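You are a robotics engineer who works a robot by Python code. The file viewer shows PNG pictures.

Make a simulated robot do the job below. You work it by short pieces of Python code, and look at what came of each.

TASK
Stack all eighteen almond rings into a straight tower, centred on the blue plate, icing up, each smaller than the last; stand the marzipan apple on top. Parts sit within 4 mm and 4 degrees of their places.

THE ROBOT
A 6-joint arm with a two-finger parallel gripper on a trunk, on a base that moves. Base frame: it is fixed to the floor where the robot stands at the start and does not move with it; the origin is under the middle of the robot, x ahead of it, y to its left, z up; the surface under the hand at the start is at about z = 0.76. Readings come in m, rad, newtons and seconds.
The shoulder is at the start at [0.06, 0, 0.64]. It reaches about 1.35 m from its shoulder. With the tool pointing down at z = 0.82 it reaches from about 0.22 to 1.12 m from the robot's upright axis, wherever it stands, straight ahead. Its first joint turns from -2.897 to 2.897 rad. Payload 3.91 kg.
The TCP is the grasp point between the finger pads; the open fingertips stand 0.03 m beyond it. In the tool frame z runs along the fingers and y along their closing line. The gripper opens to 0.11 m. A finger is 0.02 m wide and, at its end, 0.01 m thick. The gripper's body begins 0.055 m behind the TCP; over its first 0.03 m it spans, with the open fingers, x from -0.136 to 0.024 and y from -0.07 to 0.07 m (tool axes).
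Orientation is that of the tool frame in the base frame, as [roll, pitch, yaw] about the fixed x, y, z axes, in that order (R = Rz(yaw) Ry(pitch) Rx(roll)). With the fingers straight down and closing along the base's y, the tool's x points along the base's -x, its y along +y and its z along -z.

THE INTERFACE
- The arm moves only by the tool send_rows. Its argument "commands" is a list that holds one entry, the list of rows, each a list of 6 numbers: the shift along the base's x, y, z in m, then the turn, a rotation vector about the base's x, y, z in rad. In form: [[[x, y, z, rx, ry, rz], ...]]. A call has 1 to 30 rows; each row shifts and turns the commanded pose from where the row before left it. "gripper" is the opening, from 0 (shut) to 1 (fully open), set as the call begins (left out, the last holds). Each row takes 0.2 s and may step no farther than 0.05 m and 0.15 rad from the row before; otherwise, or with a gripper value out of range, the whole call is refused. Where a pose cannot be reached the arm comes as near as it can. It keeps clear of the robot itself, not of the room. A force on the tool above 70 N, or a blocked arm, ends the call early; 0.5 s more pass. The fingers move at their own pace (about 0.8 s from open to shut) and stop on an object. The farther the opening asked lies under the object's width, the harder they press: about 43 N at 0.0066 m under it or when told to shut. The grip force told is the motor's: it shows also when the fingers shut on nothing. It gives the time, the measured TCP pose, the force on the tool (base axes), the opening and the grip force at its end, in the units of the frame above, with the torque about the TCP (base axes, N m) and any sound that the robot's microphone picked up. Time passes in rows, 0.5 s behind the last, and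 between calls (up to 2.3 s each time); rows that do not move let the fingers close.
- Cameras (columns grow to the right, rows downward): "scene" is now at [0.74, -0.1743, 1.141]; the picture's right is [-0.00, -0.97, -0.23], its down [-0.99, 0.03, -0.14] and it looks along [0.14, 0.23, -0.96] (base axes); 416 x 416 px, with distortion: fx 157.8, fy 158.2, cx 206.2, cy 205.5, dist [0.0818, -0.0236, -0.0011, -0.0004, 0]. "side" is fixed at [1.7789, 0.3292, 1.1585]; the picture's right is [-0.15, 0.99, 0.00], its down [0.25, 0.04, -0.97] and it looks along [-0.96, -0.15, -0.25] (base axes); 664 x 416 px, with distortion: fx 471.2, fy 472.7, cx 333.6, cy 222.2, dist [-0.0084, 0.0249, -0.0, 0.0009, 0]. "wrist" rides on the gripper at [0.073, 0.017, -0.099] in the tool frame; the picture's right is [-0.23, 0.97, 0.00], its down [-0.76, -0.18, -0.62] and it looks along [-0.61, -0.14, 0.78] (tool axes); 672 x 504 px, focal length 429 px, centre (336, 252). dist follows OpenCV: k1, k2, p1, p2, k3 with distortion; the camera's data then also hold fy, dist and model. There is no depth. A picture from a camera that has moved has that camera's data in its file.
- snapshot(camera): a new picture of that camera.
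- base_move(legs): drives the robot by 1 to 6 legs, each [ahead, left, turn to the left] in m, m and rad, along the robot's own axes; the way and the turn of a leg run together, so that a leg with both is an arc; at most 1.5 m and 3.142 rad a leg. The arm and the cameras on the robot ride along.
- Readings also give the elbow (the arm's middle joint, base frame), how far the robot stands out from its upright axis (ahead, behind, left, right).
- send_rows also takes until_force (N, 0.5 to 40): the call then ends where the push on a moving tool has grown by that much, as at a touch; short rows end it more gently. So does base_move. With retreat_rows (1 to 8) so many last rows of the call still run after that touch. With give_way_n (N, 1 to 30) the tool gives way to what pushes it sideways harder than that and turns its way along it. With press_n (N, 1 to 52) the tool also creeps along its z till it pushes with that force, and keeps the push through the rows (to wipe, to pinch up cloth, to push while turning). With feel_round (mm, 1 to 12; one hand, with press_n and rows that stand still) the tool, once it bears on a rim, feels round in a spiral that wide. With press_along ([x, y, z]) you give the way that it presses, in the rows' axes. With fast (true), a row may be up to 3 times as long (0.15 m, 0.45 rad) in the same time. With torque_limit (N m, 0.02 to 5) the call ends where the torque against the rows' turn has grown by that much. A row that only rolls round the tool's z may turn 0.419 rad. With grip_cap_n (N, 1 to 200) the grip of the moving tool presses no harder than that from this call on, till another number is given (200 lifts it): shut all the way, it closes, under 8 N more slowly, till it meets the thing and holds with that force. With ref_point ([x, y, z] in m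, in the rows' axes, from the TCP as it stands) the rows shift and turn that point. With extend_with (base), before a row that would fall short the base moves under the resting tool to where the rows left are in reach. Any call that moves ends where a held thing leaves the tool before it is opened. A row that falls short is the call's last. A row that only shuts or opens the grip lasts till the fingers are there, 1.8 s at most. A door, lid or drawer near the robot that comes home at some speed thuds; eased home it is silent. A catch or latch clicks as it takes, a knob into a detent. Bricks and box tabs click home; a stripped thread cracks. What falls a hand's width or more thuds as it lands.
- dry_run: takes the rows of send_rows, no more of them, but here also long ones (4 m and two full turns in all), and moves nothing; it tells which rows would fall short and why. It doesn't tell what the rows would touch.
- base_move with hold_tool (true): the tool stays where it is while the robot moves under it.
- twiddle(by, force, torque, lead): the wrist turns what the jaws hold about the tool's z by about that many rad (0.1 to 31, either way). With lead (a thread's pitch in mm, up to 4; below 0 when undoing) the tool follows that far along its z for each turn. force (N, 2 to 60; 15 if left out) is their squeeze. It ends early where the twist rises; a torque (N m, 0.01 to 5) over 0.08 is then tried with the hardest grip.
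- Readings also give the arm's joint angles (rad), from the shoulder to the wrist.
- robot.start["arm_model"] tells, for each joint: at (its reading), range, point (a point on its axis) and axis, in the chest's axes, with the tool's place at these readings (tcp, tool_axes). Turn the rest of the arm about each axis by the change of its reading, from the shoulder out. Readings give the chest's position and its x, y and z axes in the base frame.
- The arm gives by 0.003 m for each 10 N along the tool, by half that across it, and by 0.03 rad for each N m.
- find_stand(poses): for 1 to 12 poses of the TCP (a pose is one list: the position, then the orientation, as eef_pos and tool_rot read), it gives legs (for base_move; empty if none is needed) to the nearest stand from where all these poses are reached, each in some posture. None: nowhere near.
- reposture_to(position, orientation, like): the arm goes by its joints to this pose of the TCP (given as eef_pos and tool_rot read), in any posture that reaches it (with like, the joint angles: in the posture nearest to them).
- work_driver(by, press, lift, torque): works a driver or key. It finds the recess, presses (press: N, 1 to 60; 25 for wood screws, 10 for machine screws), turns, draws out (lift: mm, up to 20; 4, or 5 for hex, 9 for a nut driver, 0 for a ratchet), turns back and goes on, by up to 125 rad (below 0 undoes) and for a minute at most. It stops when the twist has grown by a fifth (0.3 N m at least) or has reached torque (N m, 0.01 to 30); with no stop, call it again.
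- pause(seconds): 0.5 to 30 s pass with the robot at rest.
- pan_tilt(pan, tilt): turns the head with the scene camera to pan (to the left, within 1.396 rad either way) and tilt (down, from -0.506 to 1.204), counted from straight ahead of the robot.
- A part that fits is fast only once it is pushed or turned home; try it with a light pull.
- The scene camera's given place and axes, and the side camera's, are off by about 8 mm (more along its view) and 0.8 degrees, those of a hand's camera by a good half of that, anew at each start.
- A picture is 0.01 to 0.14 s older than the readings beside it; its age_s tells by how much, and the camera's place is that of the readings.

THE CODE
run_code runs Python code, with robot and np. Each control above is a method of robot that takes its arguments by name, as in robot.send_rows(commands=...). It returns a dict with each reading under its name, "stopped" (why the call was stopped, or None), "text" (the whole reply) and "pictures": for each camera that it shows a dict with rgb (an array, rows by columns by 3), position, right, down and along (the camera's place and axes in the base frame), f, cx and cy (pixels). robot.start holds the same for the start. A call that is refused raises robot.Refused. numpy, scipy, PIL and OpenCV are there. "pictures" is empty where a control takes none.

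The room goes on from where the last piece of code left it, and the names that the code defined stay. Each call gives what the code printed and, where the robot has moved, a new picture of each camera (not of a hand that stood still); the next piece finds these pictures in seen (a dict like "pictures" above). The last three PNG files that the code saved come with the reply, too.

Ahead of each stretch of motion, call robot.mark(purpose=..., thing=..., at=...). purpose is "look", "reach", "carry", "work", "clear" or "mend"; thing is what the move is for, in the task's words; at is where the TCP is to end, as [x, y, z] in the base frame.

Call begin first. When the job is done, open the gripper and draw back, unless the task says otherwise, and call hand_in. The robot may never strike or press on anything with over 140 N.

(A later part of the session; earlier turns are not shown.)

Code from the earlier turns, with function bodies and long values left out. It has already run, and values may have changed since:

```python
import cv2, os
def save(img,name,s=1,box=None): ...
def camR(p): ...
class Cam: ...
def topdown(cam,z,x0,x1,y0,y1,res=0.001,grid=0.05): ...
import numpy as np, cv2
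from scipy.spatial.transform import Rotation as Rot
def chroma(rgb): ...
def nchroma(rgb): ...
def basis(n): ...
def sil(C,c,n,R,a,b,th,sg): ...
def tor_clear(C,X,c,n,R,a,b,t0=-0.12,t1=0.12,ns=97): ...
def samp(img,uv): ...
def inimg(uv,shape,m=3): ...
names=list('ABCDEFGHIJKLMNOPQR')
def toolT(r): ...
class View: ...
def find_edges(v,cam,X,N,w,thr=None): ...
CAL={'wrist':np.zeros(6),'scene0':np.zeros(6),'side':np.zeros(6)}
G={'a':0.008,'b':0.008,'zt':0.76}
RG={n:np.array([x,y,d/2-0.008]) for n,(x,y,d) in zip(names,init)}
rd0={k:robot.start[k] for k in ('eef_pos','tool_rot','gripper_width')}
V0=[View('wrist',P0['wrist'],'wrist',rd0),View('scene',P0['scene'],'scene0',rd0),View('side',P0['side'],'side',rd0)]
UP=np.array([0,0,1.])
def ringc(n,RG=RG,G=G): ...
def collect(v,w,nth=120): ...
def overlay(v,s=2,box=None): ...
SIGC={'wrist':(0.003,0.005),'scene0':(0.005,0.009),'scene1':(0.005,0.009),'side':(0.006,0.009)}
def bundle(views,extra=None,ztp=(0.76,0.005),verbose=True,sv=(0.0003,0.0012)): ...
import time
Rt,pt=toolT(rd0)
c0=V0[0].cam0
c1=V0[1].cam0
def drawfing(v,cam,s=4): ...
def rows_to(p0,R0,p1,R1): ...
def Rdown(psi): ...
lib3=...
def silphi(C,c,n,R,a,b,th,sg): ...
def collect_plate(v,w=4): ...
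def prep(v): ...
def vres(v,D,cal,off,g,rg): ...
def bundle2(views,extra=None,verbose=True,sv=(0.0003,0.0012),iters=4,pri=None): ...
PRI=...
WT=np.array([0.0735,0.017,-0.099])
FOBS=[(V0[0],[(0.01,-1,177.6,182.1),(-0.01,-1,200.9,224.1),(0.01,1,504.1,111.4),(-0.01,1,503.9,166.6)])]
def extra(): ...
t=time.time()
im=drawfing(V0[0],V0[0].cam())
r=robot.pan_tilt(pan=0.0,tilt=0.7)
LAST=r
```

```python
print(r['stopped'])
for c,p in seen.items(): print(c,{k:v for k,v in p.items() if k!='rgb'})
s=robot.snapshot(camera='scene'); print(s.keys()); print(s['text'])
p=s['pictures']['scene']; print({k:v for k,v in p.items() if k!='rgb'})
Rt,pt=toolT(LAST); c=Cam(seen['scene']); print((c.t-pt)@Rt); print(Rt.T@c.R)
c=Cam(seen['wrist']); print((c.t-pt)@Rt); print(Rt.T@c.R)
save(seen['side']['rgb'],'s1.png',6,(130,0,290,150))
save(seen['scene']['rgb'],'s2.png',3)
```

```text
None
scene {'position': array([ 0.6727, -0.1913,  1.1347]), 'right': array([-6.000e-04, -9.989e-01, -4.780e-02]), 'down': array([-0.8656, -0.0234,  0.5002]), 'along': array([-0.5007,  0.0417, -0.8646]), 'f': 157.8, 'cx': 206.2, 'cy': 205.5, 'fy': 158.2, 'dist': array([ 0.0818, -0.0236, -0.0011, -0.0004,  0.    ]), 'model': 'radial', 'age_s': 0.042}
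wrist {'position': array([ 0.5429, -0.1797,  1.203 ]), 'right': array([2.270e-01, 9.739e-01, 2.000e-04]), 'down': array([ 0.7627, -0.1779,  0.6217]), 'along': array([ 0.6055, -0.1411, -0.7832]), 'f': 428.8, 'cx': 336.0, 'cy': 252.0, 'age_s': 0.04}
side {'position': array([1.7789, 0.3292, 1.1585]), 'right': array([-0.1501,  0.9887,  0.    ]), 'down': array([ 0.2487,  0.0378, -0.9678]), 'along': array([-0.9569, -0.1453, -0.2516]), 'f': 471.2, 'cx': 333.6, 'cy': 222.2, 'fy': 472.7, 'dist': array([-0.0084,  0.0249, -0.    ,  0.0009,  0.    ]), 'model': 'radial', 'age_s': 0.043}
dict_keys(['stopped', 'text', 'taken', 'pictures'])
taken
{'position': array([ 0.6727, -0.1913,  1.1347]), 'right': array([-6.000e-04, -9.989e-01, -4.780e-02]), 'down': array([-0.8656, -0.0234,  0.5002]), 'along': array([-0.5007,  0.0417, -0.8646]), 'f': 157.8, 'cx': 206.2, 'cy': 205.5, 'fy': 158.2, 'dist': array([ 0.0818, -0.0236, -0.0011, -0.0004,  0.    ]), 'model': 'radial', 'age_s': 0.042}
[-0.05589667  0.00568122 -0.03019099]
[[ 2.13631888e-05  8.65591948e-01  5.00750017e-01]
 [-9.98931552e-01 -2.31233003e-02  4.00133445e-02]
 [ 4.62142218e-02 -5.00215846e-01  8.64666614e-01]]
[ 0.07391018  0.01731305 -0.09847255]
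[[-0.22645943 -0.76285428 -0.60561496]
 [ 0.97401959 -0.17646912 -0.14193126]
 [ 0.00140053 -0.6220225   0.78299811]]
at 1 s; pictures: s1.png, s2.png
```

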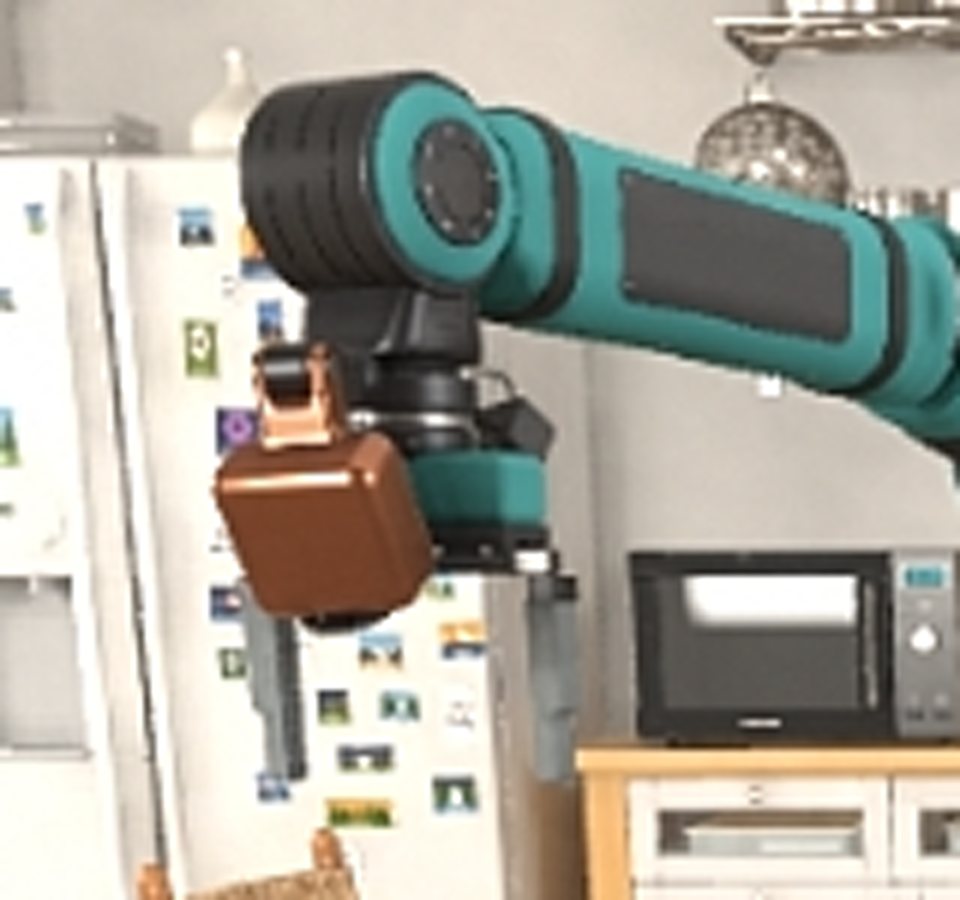

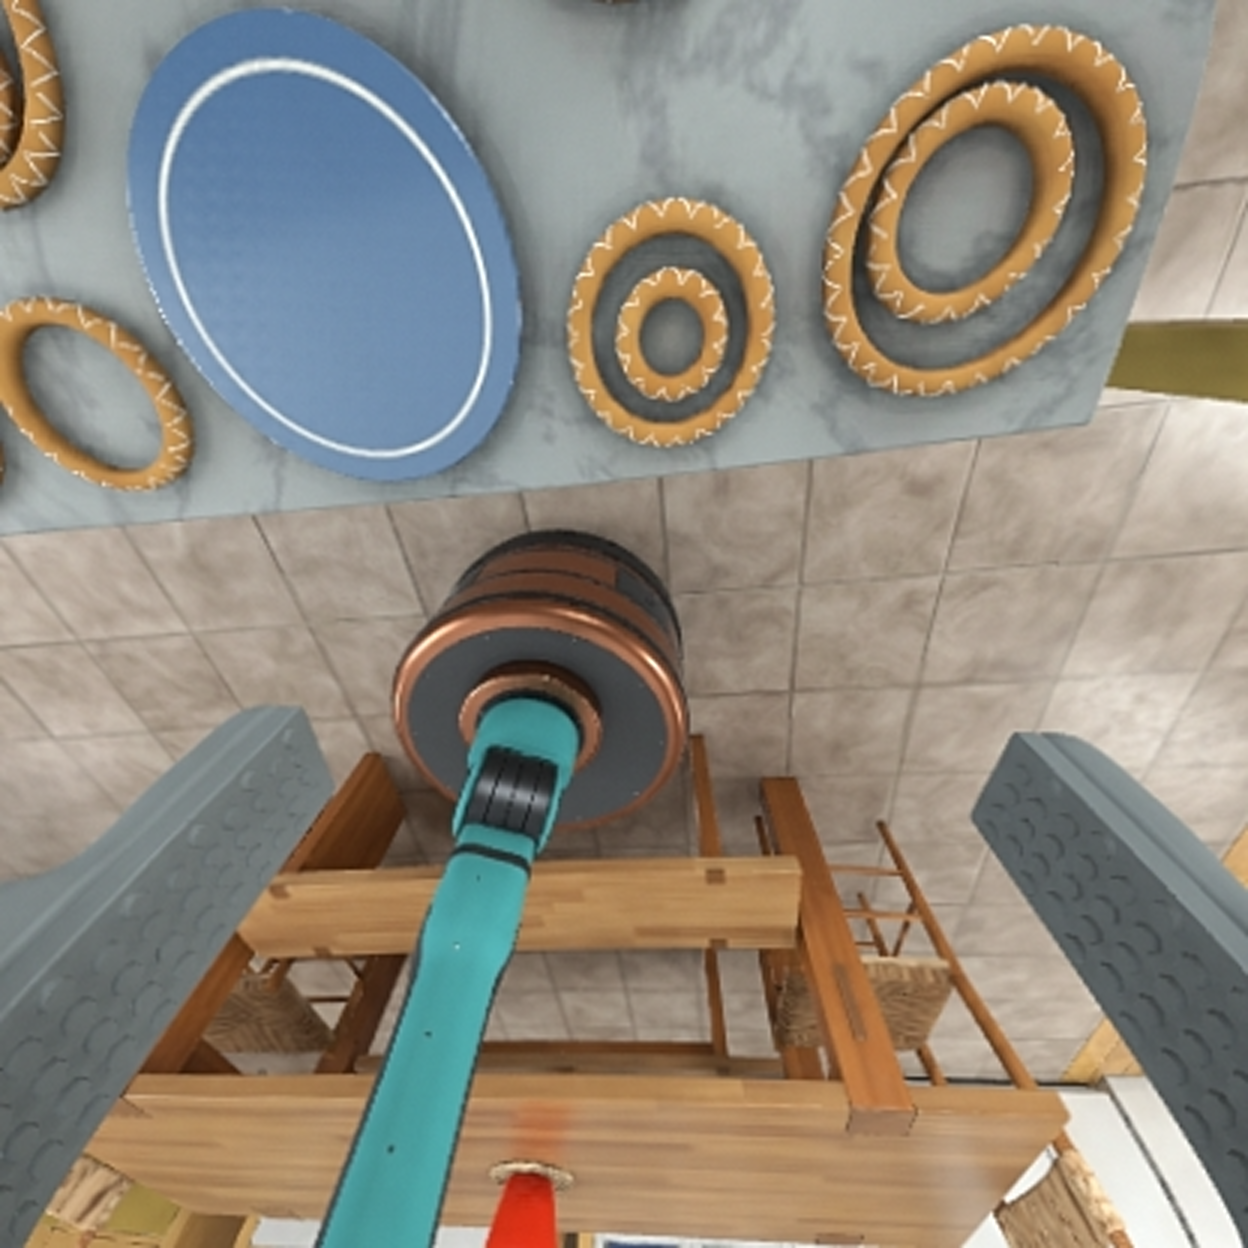

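```python
lib4 = r'''
def finger_mask(v,pad=0.002):
    cam=v.cam(off=np.zeros(6)); Rt,pt=toolT(v.rd); w=v.rd['gripper_width']/2
    m=np.ones(v.nc.shape,np.uint8)
    for sg in (1,-1):
        zs=[0.03+pad,0.02,0.006,0.0,-0.01,-0.02,-0.03,-0.045,-0.06]; th=[0.01,0.01,0.01,0.016,0.016,0.018,0.02,0.02,0.02]
        for i in range(len(zs)-1):
            X=np.array([[x,sg*y,zs[k]] for k in (i,i+1) for x in (-.01-pad,.01+pad) for y in (w-pad,w+th[k]+pad)])@Rt.T+pt
            if (((X-cam.t)@cam.R)[:,2]<0.008).any(): continue
            uv=np.clip(cam.proj(X),-3000,3000); cv2.fillConvexPoly(m,cv2.convexHull(uv.astype(np.int32)),0)
    if v.name=='wrist': cv2.fillPoly(m,[np.array([(0,337),(65,337),(672,243),(672,504),(0,504)],np.int32)],0)
    v.mask=m.astype(np.float32)
def mkviews(pics,r,tag,rings,side=False):
    rd={k:r[k] for k in ('eef_pos','tool_rot','gripper_width')}; out=[]
    for nm,key in (('wrist','wrist'),('scene','scene1'))+((('side','side'),) if side else ()):
        v=View(nm,pics[nm],key,rd,tag); v.rings=list(rings)
        if nm!='side': finger_mask(v)
        out.append(v)
    return out
def Rdown(psi): return Rot.from_euler('z',psi).as_matrix()@np.diag([-1.,1,-1])
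def path(pts,rad=0.05,vmax=0.045,a0=0.014,a1=0.010,minrows=1):
    """rounded polyline, eased; returns list of points (without the first) and their path fractions"""
    pts=[np.array(p,float) for p in pts]; D=[pts[0]]
    for i in range(1,len(pts)-1):
        a,b,c=pts[i-1],pts[i],pts[i+1]; la=np.linalg.norm(b-a); lc=np.linalg.norm(c-b)
        rr=rad[i-1] if np.ndim(rad) else rad; ra,rc=(rr if np.ndim(rr) else (rr,rr))
        ra=min(ra,la*(0.999 if i==1 else 0.5)); rc=min(rc,lc*(0.999 if i==len(pts)-2 else 0.5))
        p=b+(a-b)/la*ra; q=b+(c-b)/lc*rc
        D+=[(1-t)**2*p+2*t*(1-t)*b+t*t*q for t in np.linspace(0,1,25)]
    D.append(pts[-1]); D=np.array(D); S=np.r_[0,np.cumsum(np.linalg.norm(np.diff(D,axis=0),axis=1))]; L=S[-1]
    n=max(1,minrows)
    while True:
        k=np.arange(n); st=np.minimum(vmax,np.minimum(a0*(k+0.7),a1*(n-k-0.4)))
        if st.sum()>=L: break
        n+=1
    s=np.cumsum(st)*L/st.sum()
    return np.stack([np.interp(s,S,D[:,j]) for j in range(3)],1), s/max(L,1e-9)
def plan(via,R1,rad=0.05,turn=(0.1,0.9),**kw):
    p0,R0=CMD['p'],CMD['R']; rv=Rot.from_matrix(R1@R0.T).as_rotvec(); mr=1
    while True:
        Pp,f=path([p0]+list(via),rad,minrows=mr,**kw); u=np.clip((f-turn[0])/(turn[1]-turn[0]),0,1); u=0.5*u+0.5*u*u*(3-2*u)
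        du=np.diff(np.r_[0,u])
        if du.max()*np.linalg.norm(rv)<0.145: break
        mr=len(Pp)+1
    return np.hstack([np.diff(np.vstack([p0,Pp]),axis=0),du[:,None]*rv])
def send(rows,**kw):
    global LAST
    rows=np.asarray(rows,float); assert len(rows)<=30,len(rows)
    r=robot.send_rows(commands=[rows.tolist()],**kw); LAST=r
    for w in rows: CMD['p']=CMD['p']+w[:3]; CMD['R']=Rot.from_rotvec(w[3:]).as_matrix()@CMD['R']
    Rt,pt=toolT(r); extra_t=[l for l in r['text'].split('\n') if l.split(':')[0] not in STD]
    print('t %.1f n%d pos'%(r['time'],len(rows)),r['eef_pos'],'err',np.round((pt-CMD['p'])*1000,1),np.round(Rot.from_matrix(Rt@CMD['R'].T).as_rotvec()*1000,0),'F',r['force'],'T',r['wrist_torque'],'w',r['gripper_width'],r['finger_force'],'STOP' if r['stopped'] else '',r['stopped'] or '',extra_t or '')
    return r
STD={'time','eef_pos','tool_rot','force','wrist_torque','gripper_width','finger_force','joint angles','elbow','robot x, y, heading','stands out','chest position','chest axes','head pan, tilt'}
'''
exec(lib4)
CAL['scene1']=CAL['scene0'].copy()
TABLE=list(names)
V1=mkviews(seen,LAST,'h',TABLE)
FOBS.append((V1[1],[(x,s,(u+.5)/3-.5,(v+.5)/3-.5) for x,s,u,v in [(-0.01,1,301,708),(0.01,1,333,790),(-0.01,-1,1015,732),(0.01,-1,972,817)]]))
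VIEWS=V0+V1
for w in (4,2):
    for v in V1: collect(v,w); collect_plate(v,w+1)
    bundle2(VIEWS,extra,verbose=(w==2))
for v in VIEWS: print(v.name,np.round(v.off*1000,2))
im=drawfing(V1[1],V1[1].cam(),3); save(im,'f1.png')
print(np.round(RG['A'],4),np.round(RG['L'],4))
```

```text
wr  n980 0.21 | sc  n1251 0.21 | si  n1067 0.32 | wr h n970 0.21 | sc h n536 0.17
wrist [-0.4  5.3 -0.2 -6.9 -1.4 -2.6] +- [0.4 0.7 0.9 1.5 2.  2.2]
scene0 [ 6.  -5.3  0.   6.4 -2.  -0.5] +- [0.6 0.9 1.  1.7 1.3 2.5]
side [-2.3  4.3  8.9 -5.2 -2.3  4.1] +- [3.5 1.8 4.6 0.9 2.7 0.9]
scene1 [ 5.2 -5.2 -0.8  6.6 -2.8  0.3] +- [0.4 0.7 0.9 2.3 1.9 2.4]
a 0.0081(0.0001), b 0.0078(0.0002), zt 0.7570(0.0017), px 0.7005(0.0008), py -0.0016(0.0009), pr 0.0945(0.0004), ph 0.0183(0.0003), sx -0.0000(0.0005), sy -0.0003(0.0005), fl 0.0300(0.0009), bias_wrist -0.2836(0.0920), bias_scene -0.1534(0.0561), bias_side -0.1740(0.0662)
extra [ 0.1 -0.7  0.4  1.2 -1.  -0.1 -1.2  0.5 -0.8 -0.2 -0.   0.7 -0.3 -0.3
 -1.   0.6]
wrist [ 0.05  0.07  0.02 -0.21 -0.15 -0.14]
scene [ 0.05  0.07  0.02 -0.21 -0.15 -0.14]
side [0. 0. 0. 0. 0. 0.]
wrist [-0.03 -0.06  0.    0.08 -0.25  0.13]
scene [-0.03 -0.06  0.    0.08 -0.25  0.13]
[0.6338 0.3695 0.0797] [0.6158 0.3868 0.0392]
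at 1 s; pictures: f1.png
```

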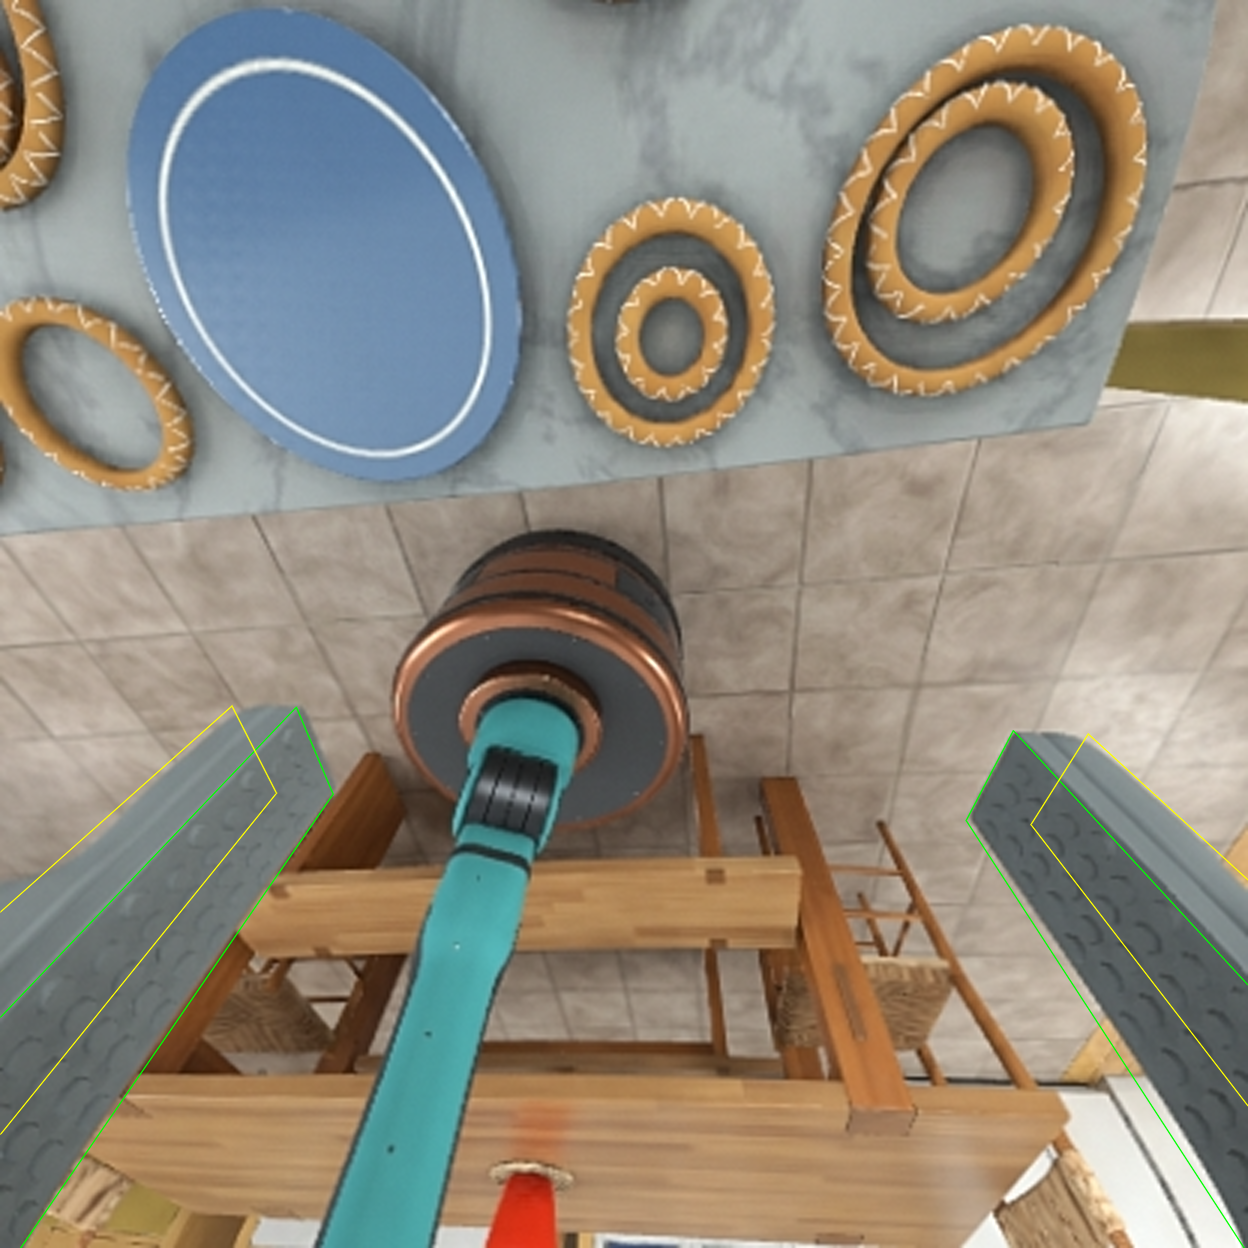

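```python
RAD={n:0.080-0.00375*i for i,n in enumerate(names)}
CMD={'p':np.array([0.6167,-0.1970,1.1046]),'R':Rot.from_rotvec([0.0,-0.001,-0.0006]).as_matrix()@Rdown(0)}
print(np.round(Rot.from_matrix(toolT(rd0)[0]@Rdown(0).T).as_rotvec(),4),np.round(Rot.from_matrix(toolT(LAST)[0]@Rdown(0).T).as_rotvec(),4))
def rimgrasp(n,psi,side):
    # side=+1: ring centre lies on the tool's +y side
    ty=np.array([-np.sin(psi),np.cos(psi)]); q=RG[n][:2]-side*ty*RAD[n]
    return np.array([q[0],q[1],G['zt']+0.033])
psi=np.radians(30); g=rimgrasp('A',psi,1); print(g)
robot.mark(purpose='reach',thing='the largest almond ring',at=g.tolist())
rows=plan([g+[0,0,0.14],g+[0,0,0.04]],Rdown(psi),rad=[(0.2,0.09)])
r=send(rows,gripper=0.032/0.11)
```

```text
[-0.0006 -0.002  -0.0006] [ 0.0016 -0.     -0.0006]
[0.67380695 0.3002208  0.7899838 ]
t 6.1 n17 pos [0.6724, 0.3014, 0.8297] err [-1.4  1.2 -0.3] [-1. -3.  2.] F [0.6, -0.3, -0.2] T [-0.01, -0.01, 0.0] w 0.0314 0.0   ["joints allow a turn about the tool's z of: [2.967, -2.793]"]
at 6 s; pictures: scene, wrist, side
```

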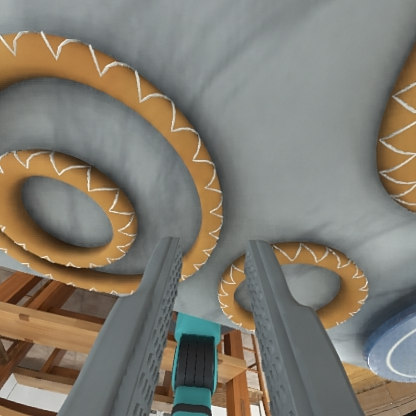

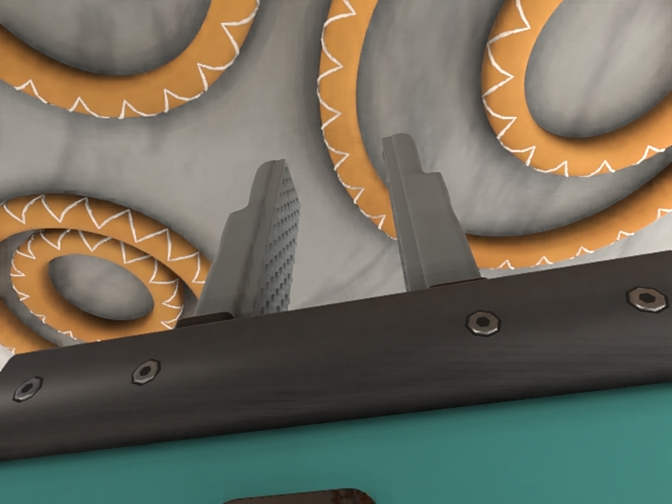

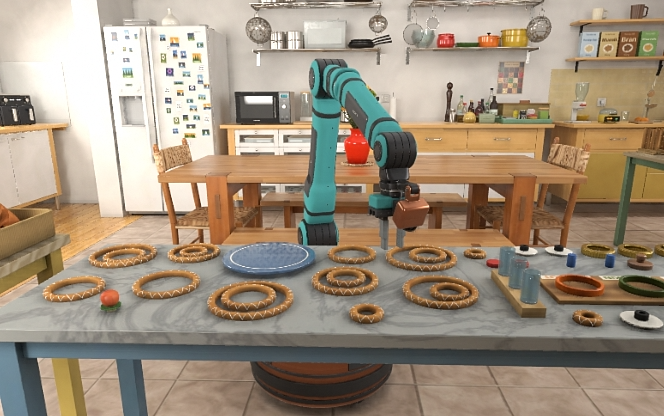

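```python
print(LAST['text'])
print({k:(v['position'],LAST['pictures'][k]['position']) for k,v in seen.items() if k in LAST['pictures']})
def tool_from_cam(p):
    c=Cam(p); R=c.R@WR.T; return R,c.t-R@WT
WR=np.mean([toolT(v.rd)[0].T@v.cam0.R for v in VIEWS if v.name=='wrist'],0); WT=np.mean([(v.cam0.t-toolT(v.rd)[1])@toolT(v.rd)[0] for v in VIEWS if v.name=='wrist'],0)
V2=mkviews(seen,LAST,'A',TABLE)
for v in V2:
    Rt,pt=toolT(v.rd); print(v.name,np.round((v.cam0.t-pt)@Rt,4))
VIEWS+=V2
for w in (8,4,2):
    for v in V2: collect(v,w); collect_plate(v,w+1)
    bundle2(VIEWS,extra,verbose=(w==2))
for v in VIEWS: print(v.name,np.round(v.off*1000,2))
save(overlay(V2[0]),'o1.png'); save(overlay(V2[1],3),'o2.png')
print(rimgrasp('A',psi,1), RG['A'])
```

```text
time: 6.1
eef_pos: [0.6724, 0.3014, 0.8297]
tool_rot: [-3.139, 0.002, -2.616]
force: [0.6, -0.3, -0.2]
wrist_torque: [-0.01, -0.01, 0.0]
gripper_width: 0.0314
finger_force: 0.0
joint angles: [-0.459, 0.19, 0.0, 1.789, -0.003, 1.157, -0.066]
elbow: [0.2001, 0.0686, 1.2109]
joints allow a turn about the tool's z of: [2.967, -2.793]
robot x, y, heading: [0.0001, -0.0001, 0.001]
stands out: [0.783, 0.305, 0.387, 0.305]
chest position: [0.0628, 0.0007, 0.6384]
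chest axes: [[1.0, 0.0, -0.0035], [0.0, 1.0, -0.0013], [0.0035, 0.0013, 1.0]]
head pan, tilt: [0.047, 0.525]
{}
wrist [ 0.0727  0.0175 -0.0995]
scene [-0.0558  0.0047 -0.0311]
wr  n980 0.23 | sc  n1251 0.23 | si  n1067 0.34 | wr h n970 0.23 | sc h n536 0.20 | wr A n422 0.40 | sc A n401 0.41
wrist [-1.4  4.7 -1.  -8.7  2.3 -2.1] +- [0.3 0.6 0.8 1.1 1.1 1.1]
scene0 [ 5.3 -5.1 -0.7  7.7 -3.4 -1.7] +- [0.6 0.7 0.9 1.4 1.  1.3]
side [ 1.9  4.   4.6 -4.9 -3.8  3.3] +- [1.9 1.4 1.3 0.9 1.6 0.6]
scene1 [ 4.6 -6.4 -2.1  3.1 -3.3 -0.2] +- [0.3 0.6 0.8 1.1 1.1 1.1]
a 0.0079(0.0000), b 0.0079(0.0001), zt 0.7571(0.0010), px 0.7005(0.0004), py 0.0000(0.0004), pr 0.0947(0.0001), ph 0.0185(0.0002), sx -0.0003(0.0004), sy 0.0003(0.0004), fl 0.0301(0.0009), bias_wrist -0.1066(0.0467), bias_scene -0.0622(0.0315), bias_side -0.1573(0.0375)
extra [ 1.1 -0.1  1.3  1.6 -0.8  0.9 -1.1  1.1  0.9  0.4  1.4  0.9 -0.7  0.4
 -1.3  0.9]
wrist [ 0.05  0.29  0.16  0.21  0.   -0.19]
scene [ 0.05  0.29  0.16  0.21  0.   -0.19]
side [0. 0. 0. 0. 0. 0.]
wrist [-0.05  0.03  0.28  0.78  0.05  0.32]
scene [-0.05  0.03  0.28  0.78  0.05  0.32]
wrist [ 0.   -0.33 -0.42 -0.48 -0.87 -0.03]
scene [ 0.   -0.33 -0.42 -0.48 -0.87 -0.03]
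[0.67347151 0.30325406 0.79006522] [0.63347151 0.37253609 0.08073446]
at 6 s; pictures: o1.png, o2.png
```

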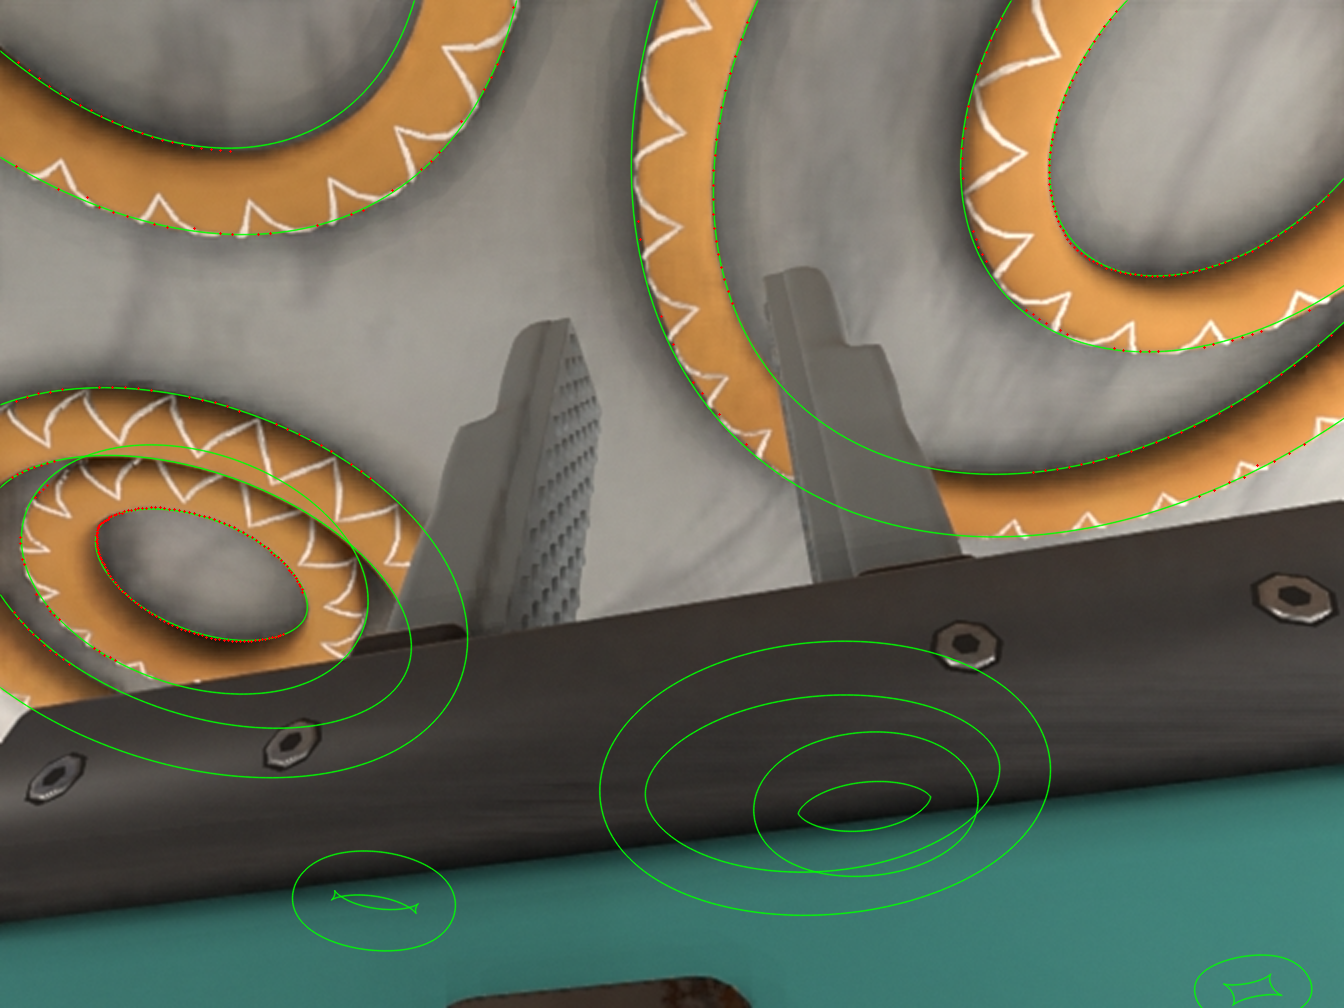

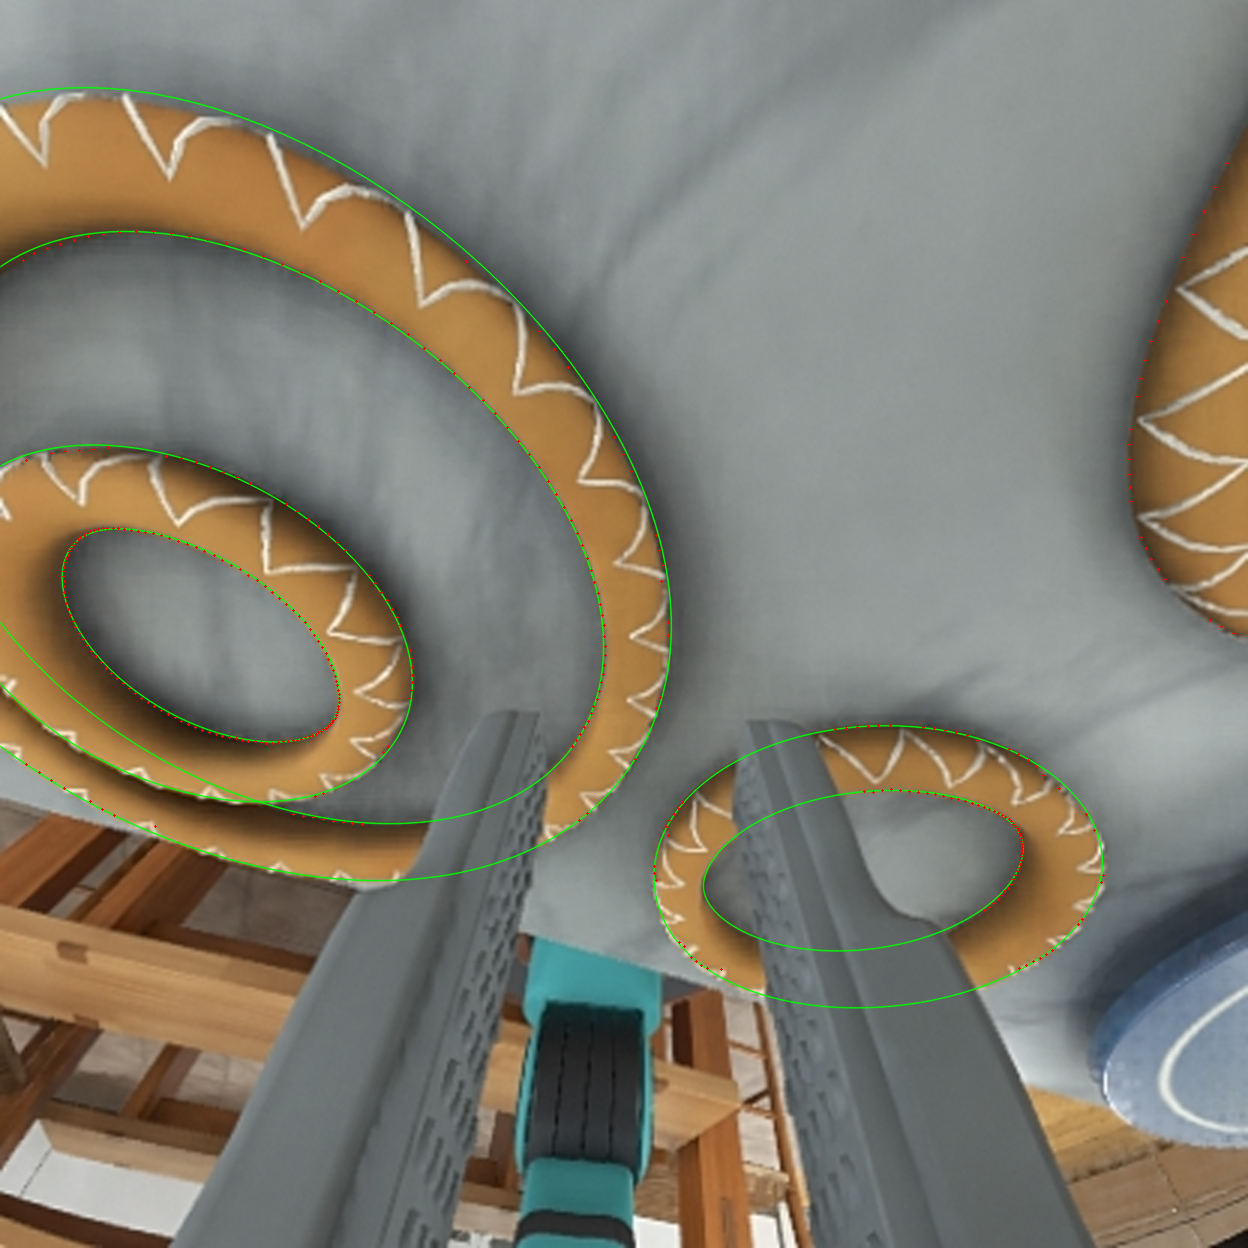

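```python
np.set_printoptions(suppress=True,linewidth=200)
for V in (V1,V2):
    a,b=V[0].cam0,V[1].cam0; Rt,pt=toolT(V[0].rd)
    print('rel',np.round((b.t-a.t)@a.R*1000,2),np.round(Rot.from_matrix(a.R.T@b.R).as_rotvec()*1000,1),'wrist/tool',np.round(Rot.from_matrix(Rt.T@a.R@WR.T).as_rotvec()*1000,1),'world',np.round((a.t-pt-Rt@np.array([0.073,0.017,-0.099]))*1000,2))
for i in range(2):
    for c in ('wrist','scene'):
        p=robot.snapshot(camera=c)['pictures'][c]; print(c,p['position'],p['along'],seen[c]['position'],seen[c]['along'])
# residual against the section angle
import matplotlib
```

```text
rel [ 18.16  58.6  133.73] [   93.8 -1647.5  2405.8] wrist/tool [ 0.8 -0.5  0. ] world [-0.91  0.31 -0.53]
rel [ 16.66  57.47 133.32] [   94.4 -1651.5  2402.5] wrist/tool [ 1.4 -2.6 -0.4] world [-0.02  0.6   0.49]
wrist [0.6004 0.2802 0.929 ] [ 0.599   0.1808 -0.7801] [0.6004 0.2802 0.929 ] [ 0.599   0.1808 -0.7801]
scene [0.7182 0.3335 0.8609] [-0.4515 -0.2186 -0.8651] [0.7182 0.3335 0.8609] [-0.4515 -0.2186 -0.8651]
wrist [0.6004 0.2802 0.929 ] [ 0.599   0.1808 -0.7801] [0.6004 0.2802 0.929 ] [ 0.599   0.1808 -0.7801]
scene [0.7182 0.3335 0.8609] [-0.4515 -0.2186 -0.8651] [0.7182 0.3335 0.8609] [-0.4515 -0.2186 -0.8651]
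Traceback (most recent call last):
  File "code13", line 10, in <module>
    import matplotlib
ModuleNotFoundError: No module named 'matplotlib'
at 6 s; pictures: none, as the robot has not moved
```

```python
lib5 = r'''
HK=['h0','c2','s2','c3','s3','c4','s4']
def hfun(ph,g):
    h=g['h0']+0*ph; d=0*ph
    for k in (2,3,4):
        c,s=g['c%d'%k],g['s%d'%k]; ck,sk=np.cos(k*ph),np.sin(k*ph); h=h+c*ck+s*sk; d=d+k*(-c*sk+s*ck)
    return h,d
def sect(ph,g):
    h,d=hfun(ph,g); return h*np.cos(ph)-d*np.sin(ph),h*np.sin(ph)+d*np.cos(ph)
def silphi(C,c,n,R,a,b,th,sg):
    e1,e2,n=basis(n); er=np.cos(th)[:,None]*e1+np.sin(th)[:,None]*e2
    d=C-(c+R*er); u=(d*er).sum(1); w=d@n; L=np.hypot(u,w); al=np.arctan2(w,u); h=G['h0']
    for i in range(3):
        ph=al-sg*np.arccos(np.clip(h/L,-1,1)); h=hfun(ph,G)[0]
    return ph
def sil(C,c,n,R,a,b,th,sg):
    ph=silphi(C,c,n,R,a,b,th,sg); e1,e2,n=basis(n); er=np.cos(th)[:,None]*e1+np.sin(th)[:,None]*e2
    x,z=sect(ph,G)
    return c+(R+x)[:,None]*er+z[:,None]*n, np.cos(ph)[:,None]*er+np.sin(ph)[:,None]*n
def vres(v,D,cal,off,g,rg):
    cam=v.cam(cal,off); out=[]
    if D is not None:
        I,TH,PH,E,N=D; q=rg[I]; x,z=sect(PH,g); r=q[:,2]+x
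        X=np.stack([q[:,0]+r*np.cos(TH),q[:,1]+r*np.sin(TH),g['zt']+g['b']+z+g['sx']*(q[:,0]-0.75)+g['sy']*q[:,1]],1)
        out.append(((cam.proj(X)-E)*N).sum(1)+g.get('bias_'+v.name,0))
    if getattr(v,'pobs',None) is not None:
        th,E,N=v.pobs
        X=np.stack([g['px']+g['pr']*np.cos(th),g['py']+g['pr']*np.sin(th),np.full(len(th),g['zt']+g['ph'])],1)
        out.append(((cam.proj(X)-E)*N).sum(1))
    return np.concatenate(out) if out else np.zeros(0)
def retie(v):
    if v.name=='side': return
    Rt,pt=toolT(v.rd); Rm,tm=MOUNT[v.key]; v.given=Cam(v.p); v.cam0=Cam(v.p,Rt@Rm,pt+Rt@tm)
def mkviews(pics,r,tag,rings,side=False):
    rd={k:r[k] for k in ('eef_pos','tool_rot','gripper_width')}; out=[]
    for nm,key in (('wrist','wrist'),('scene','scene1'))+((('side','side'),) if side else ()):
        v=View(nm,pics[nm],key,rd,tag); v.rings=list(rings); retie(v)
        if nm!='side': finger_mask(v)
        out.append(v)
    return out
'''
exec(lib5)
MOUNT={}
for k in ('wrist','scene0','scene1'):
    vs=[v for v in VIEWS if v.key==k]
    MOUNT[k]=(Rot.from_matrix([toolT(v.rd)[0].T@v.cam0.R for v in vs]).mean().as_matrix(),np.mean([(v.cam0.t-toolT(v.rd)[1])@toolT(v.rd)[0] for v in vs],0))
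for v in VIEWS: retie(v)
G.update(h0=0.0079,c2=0.,s2=0.,c3=0.,s3=0.,c4=0.,s4=0.,a=0.008,b=0.0075)
PRI.update({k:(0,0.0006) for k in HK[1:3]}); PRI.update({k:(0,0.0004) for k in HK[3:5]}); PRI.update({k:(0,0.0002) for k in HK[5:]}); PRI.update(a=(0.008,1e-6),b=(0.0075,1e-6))
SV=(0.0004,0.0015)
for w in (4,3,2):
    for v in VIEWS: collect(v,w); collect_plate(v,w+1)
    bundle2(VIEWS,extra,verbose=(w==2),sv=SV)
for v in VIEWS: print(v.name,np.round(v.off*1000,2))
print({k:round(G[k]*1000,3) for k in HK})
print([round((RG[n][2]-RAD[n])*1000,1) for n in names])
def sectplot():
    im=np.full((500,500,3),255,np.uint8); ph=np.linspace(0,2*np.pi,200); x,z=sect(ph,G)
    for k in range(-10,11): 
        cv2.line(im,(250+k*25,0),(250+k*25,499),(225,225,225) if k else (150,150,150),1); cv2.line(im,(0,250+k*25),(499,250+k*25),(225,225,225) if k else (150,150,150),1)
    cv2.polylines(im,[np.stack([250+x*25000,250-z*25000],1).astype(np.int32)],True,(255,0,0),2); return im
save(sectplot(),'sec.png'); save(overlay(V2[0]),'o1.png'); save(overlay(V2[1],3),'o2.png')
```

```text
wr  n1003 0.22 | sc  n1273 0.23 | si  n1072 0.26 | wr h n986 0.22 | sc h n533 0.16 | wr A n420 0.24 | sc A n410 0.23
wrist [-0.8  4.9 -1.1 -5.5  0.2 -3.5] +- [0.3 0.6 0.8 1.2 1.2 1.3]
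scene0 [ 5.5 -5.5 -0.1  6.2 -1.6 -2.4] +- [0.6 0.7 1.  1.5 1.2 1.5]
side [ 2.   4.9  4.  -4.9 -4.   3.8] +- [2.  1.4 1.5 0.9 1.6 0.6]
scene1 [ 4.9 -6.3 -1.   4.4 -3.7 -1.4] +- [0.3 0.6 0.8 1.2 1.2 1.3]
a 0.0080(0.0000), b 0.0075(0.0000), zt 0.7564(0.0010), px 0.7001(0.0005), py -0.0002(0.0004), pr 0.0948(0.0001), ph 0.0178(0.0002), sx -0.0004(0.0004), sy -0.0003(0.0004), fl 0.0300(0.0009), bias_wrist -0.0027(0.0416), bias_scene 0.0029(0.0303), bias_side -0.0159(0.0401), h0 0.0076(0.0001), c2 0.0003(0.0001), s2 -0.0001(0.0000), c3 -0.0001(0.0000), s3 -0.0003(0.0000), c4 -0.0004(0.0000), s4 -0.0000(0.0000)
extra [ 0.7 -0.5  0.8  1.2 -1.4  0.6 -1.6  1.  -0.4  0.1  0.3  0.8 -0.9  0.3 -1.5  0.9]
wrist [-0.02  0.2   0.    0.96  0.39 -0.32]
scene [-0.02  0.2   0.    0.96  0.39 -0.32]
side [0. 0. 0. 0. 0. 0.]
wrist [-0.05 -0.02  0.08 -0.23 -0.38 -0.04]
scene [-0.05 -0.02  0.08 -0.23 -0.38 -0.04]
wrist [ 0.08 -0.19 -0.03 -0.56 -0.84  0.78]
scene [ 0.08 -0.19 -0.03 -0.56 -0.84  0.78]
{'h0': 7.575, 'c2': 0.346, 's2': -0.114, 'c3': -0.056, 's3': -0.35, 'c4': -0.371, 's4': -0.047}
[np.float64(0.8), np.float64(0.0), np.float64(0.3), np.float64(0.2), np.float64(0.5), np.float64(0.7), np.float64(0.6), np.float64(0.8), np.float64(0.8), np.float64(0.5), np.float64(0.7), np.float64(0.7), np.float64(0.8), np.float64(0.1), np.float64(0.7), np.float64(0.2), np.float64(-0.4), np.float64(0.0)]
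at 6 s; pictures: sec.png, o1.png, o2.png
```

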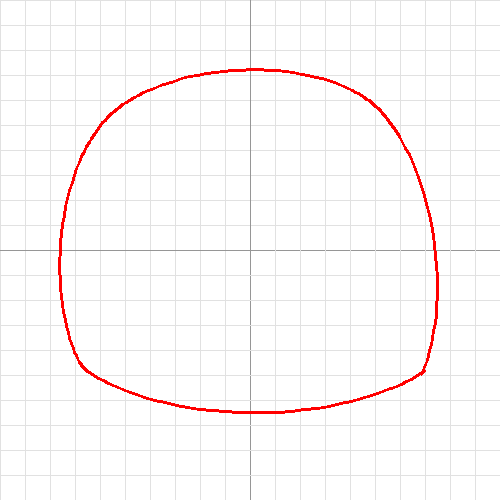

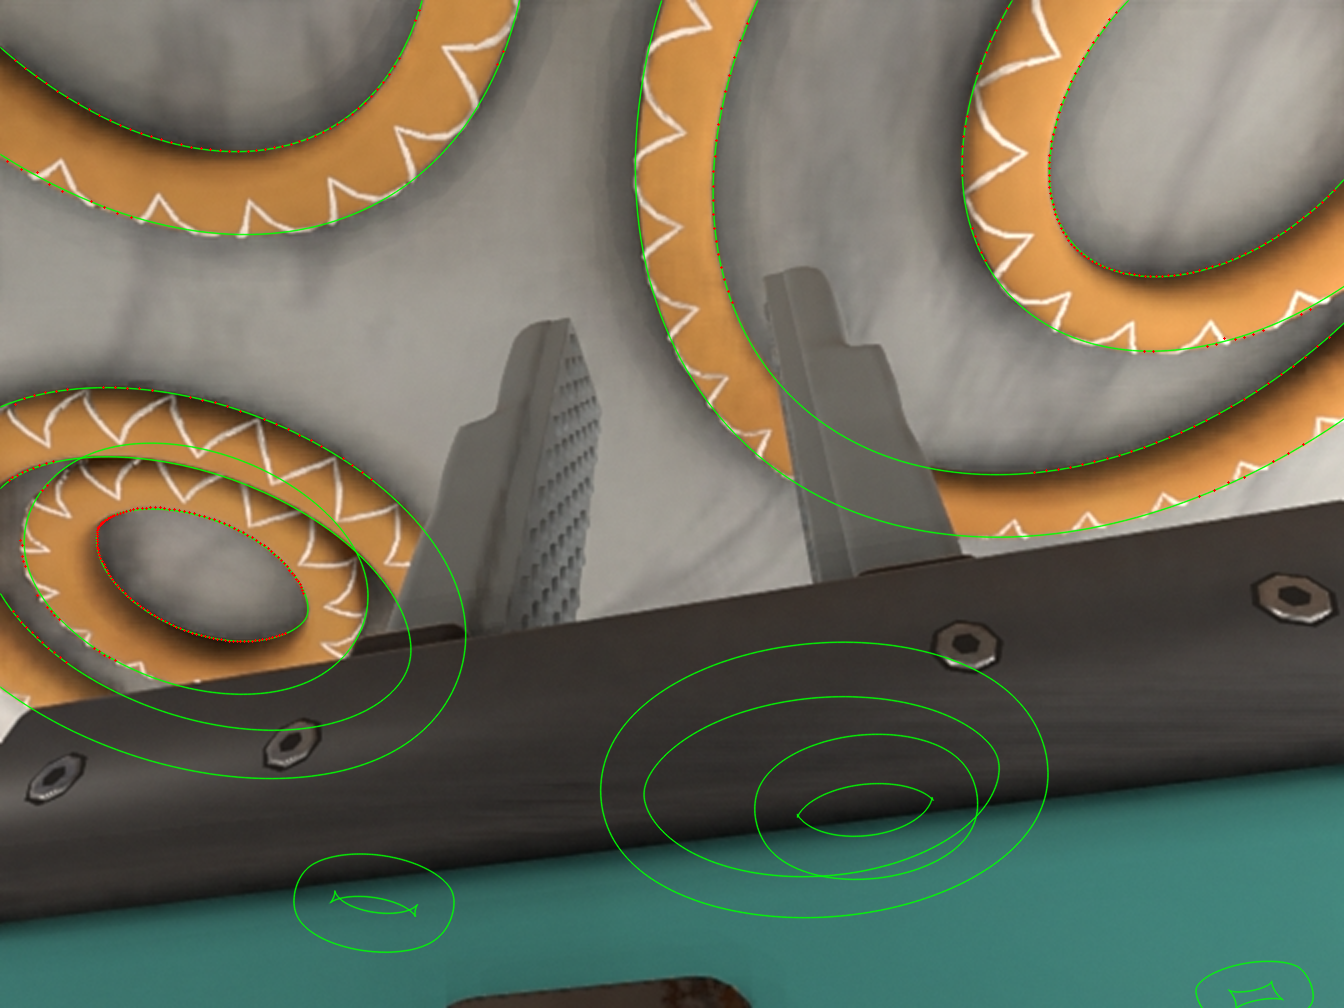

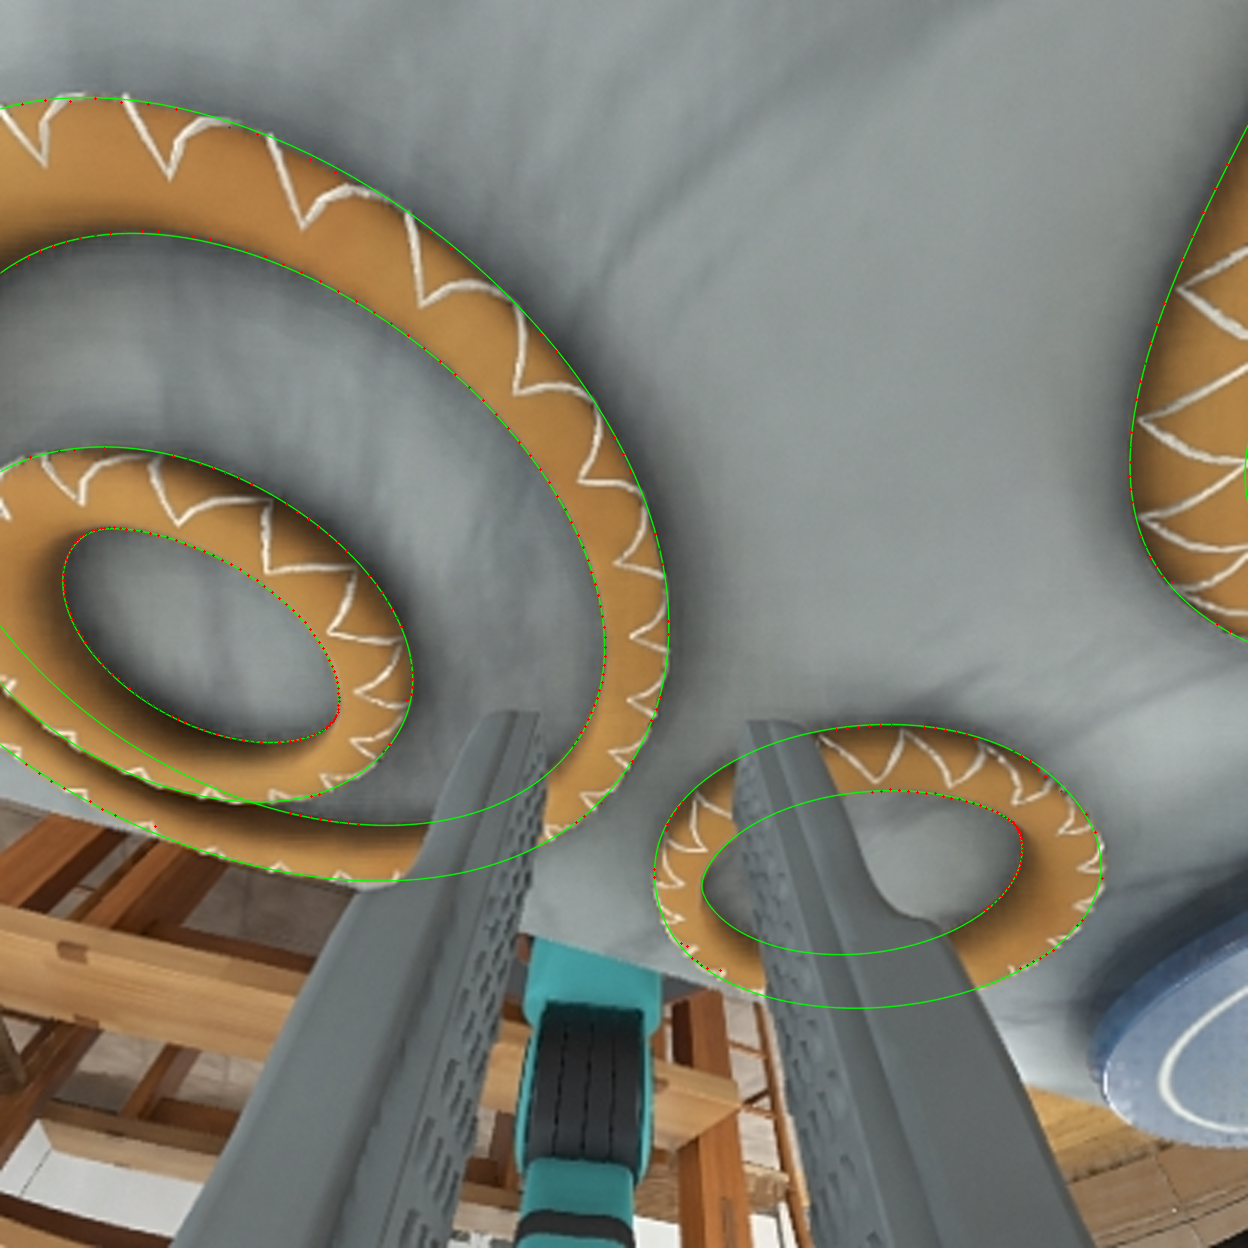

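```python
RAD={n:0.0806-0.00375*i for i,n in enumerate(names)}
def zc(): return G['zt']+G['b']
def rimgrasp(n,psi,side):
    ty=np.array([-np.sin(psi),np.cos(psi)]); q=RG[n][:2]-side*ty*(RAD[n]-0.0003)
    return np.array([q[0],q[1],zc()-0.0036+0.03])
def perr(): return np.array(LAST['eef_pos'])-CMD['p']
g=rimgrasp('A',psi,1); print(g)
robot.mark(purpose='reach',thing='the largest almond ring',at=g.tolist())
r=send(plan([g-perr()],Rdown(psi),a0=0.008,a1=0.005))
r=send([[0]*6],gripper=0.0,grip_cap_n=25)
```

```text
[0.67263604 0.30304252 0.79027359]
t 7.5 n5 pos [0.6718, 0.3029, 0.7914] err [-2.2  1.   0.8] [-2. -1.  2.] F [0.1, 0.3, -0.5] T [-0.02, -0.01, 0.0] w 0.0314 0.0   ["joints allow a turn about the tool's z of: [2.967, -2.793]"]
t 9.1 n1 pos [0.6721, 0.303, 0.791] err [-1.9  1.1  0.4] [0. 3. 3.] F [-0.1, 0.4, 1.9] T [-0.02, -0.04, 0.03] w 0.013 25.6   ['mean force: [-0.34, 0.18, 0.4]', "joints allow a turn about the tool's z of: [2.967, -2.793]"]
at 9 s; pictures: scene, wrist, side
```

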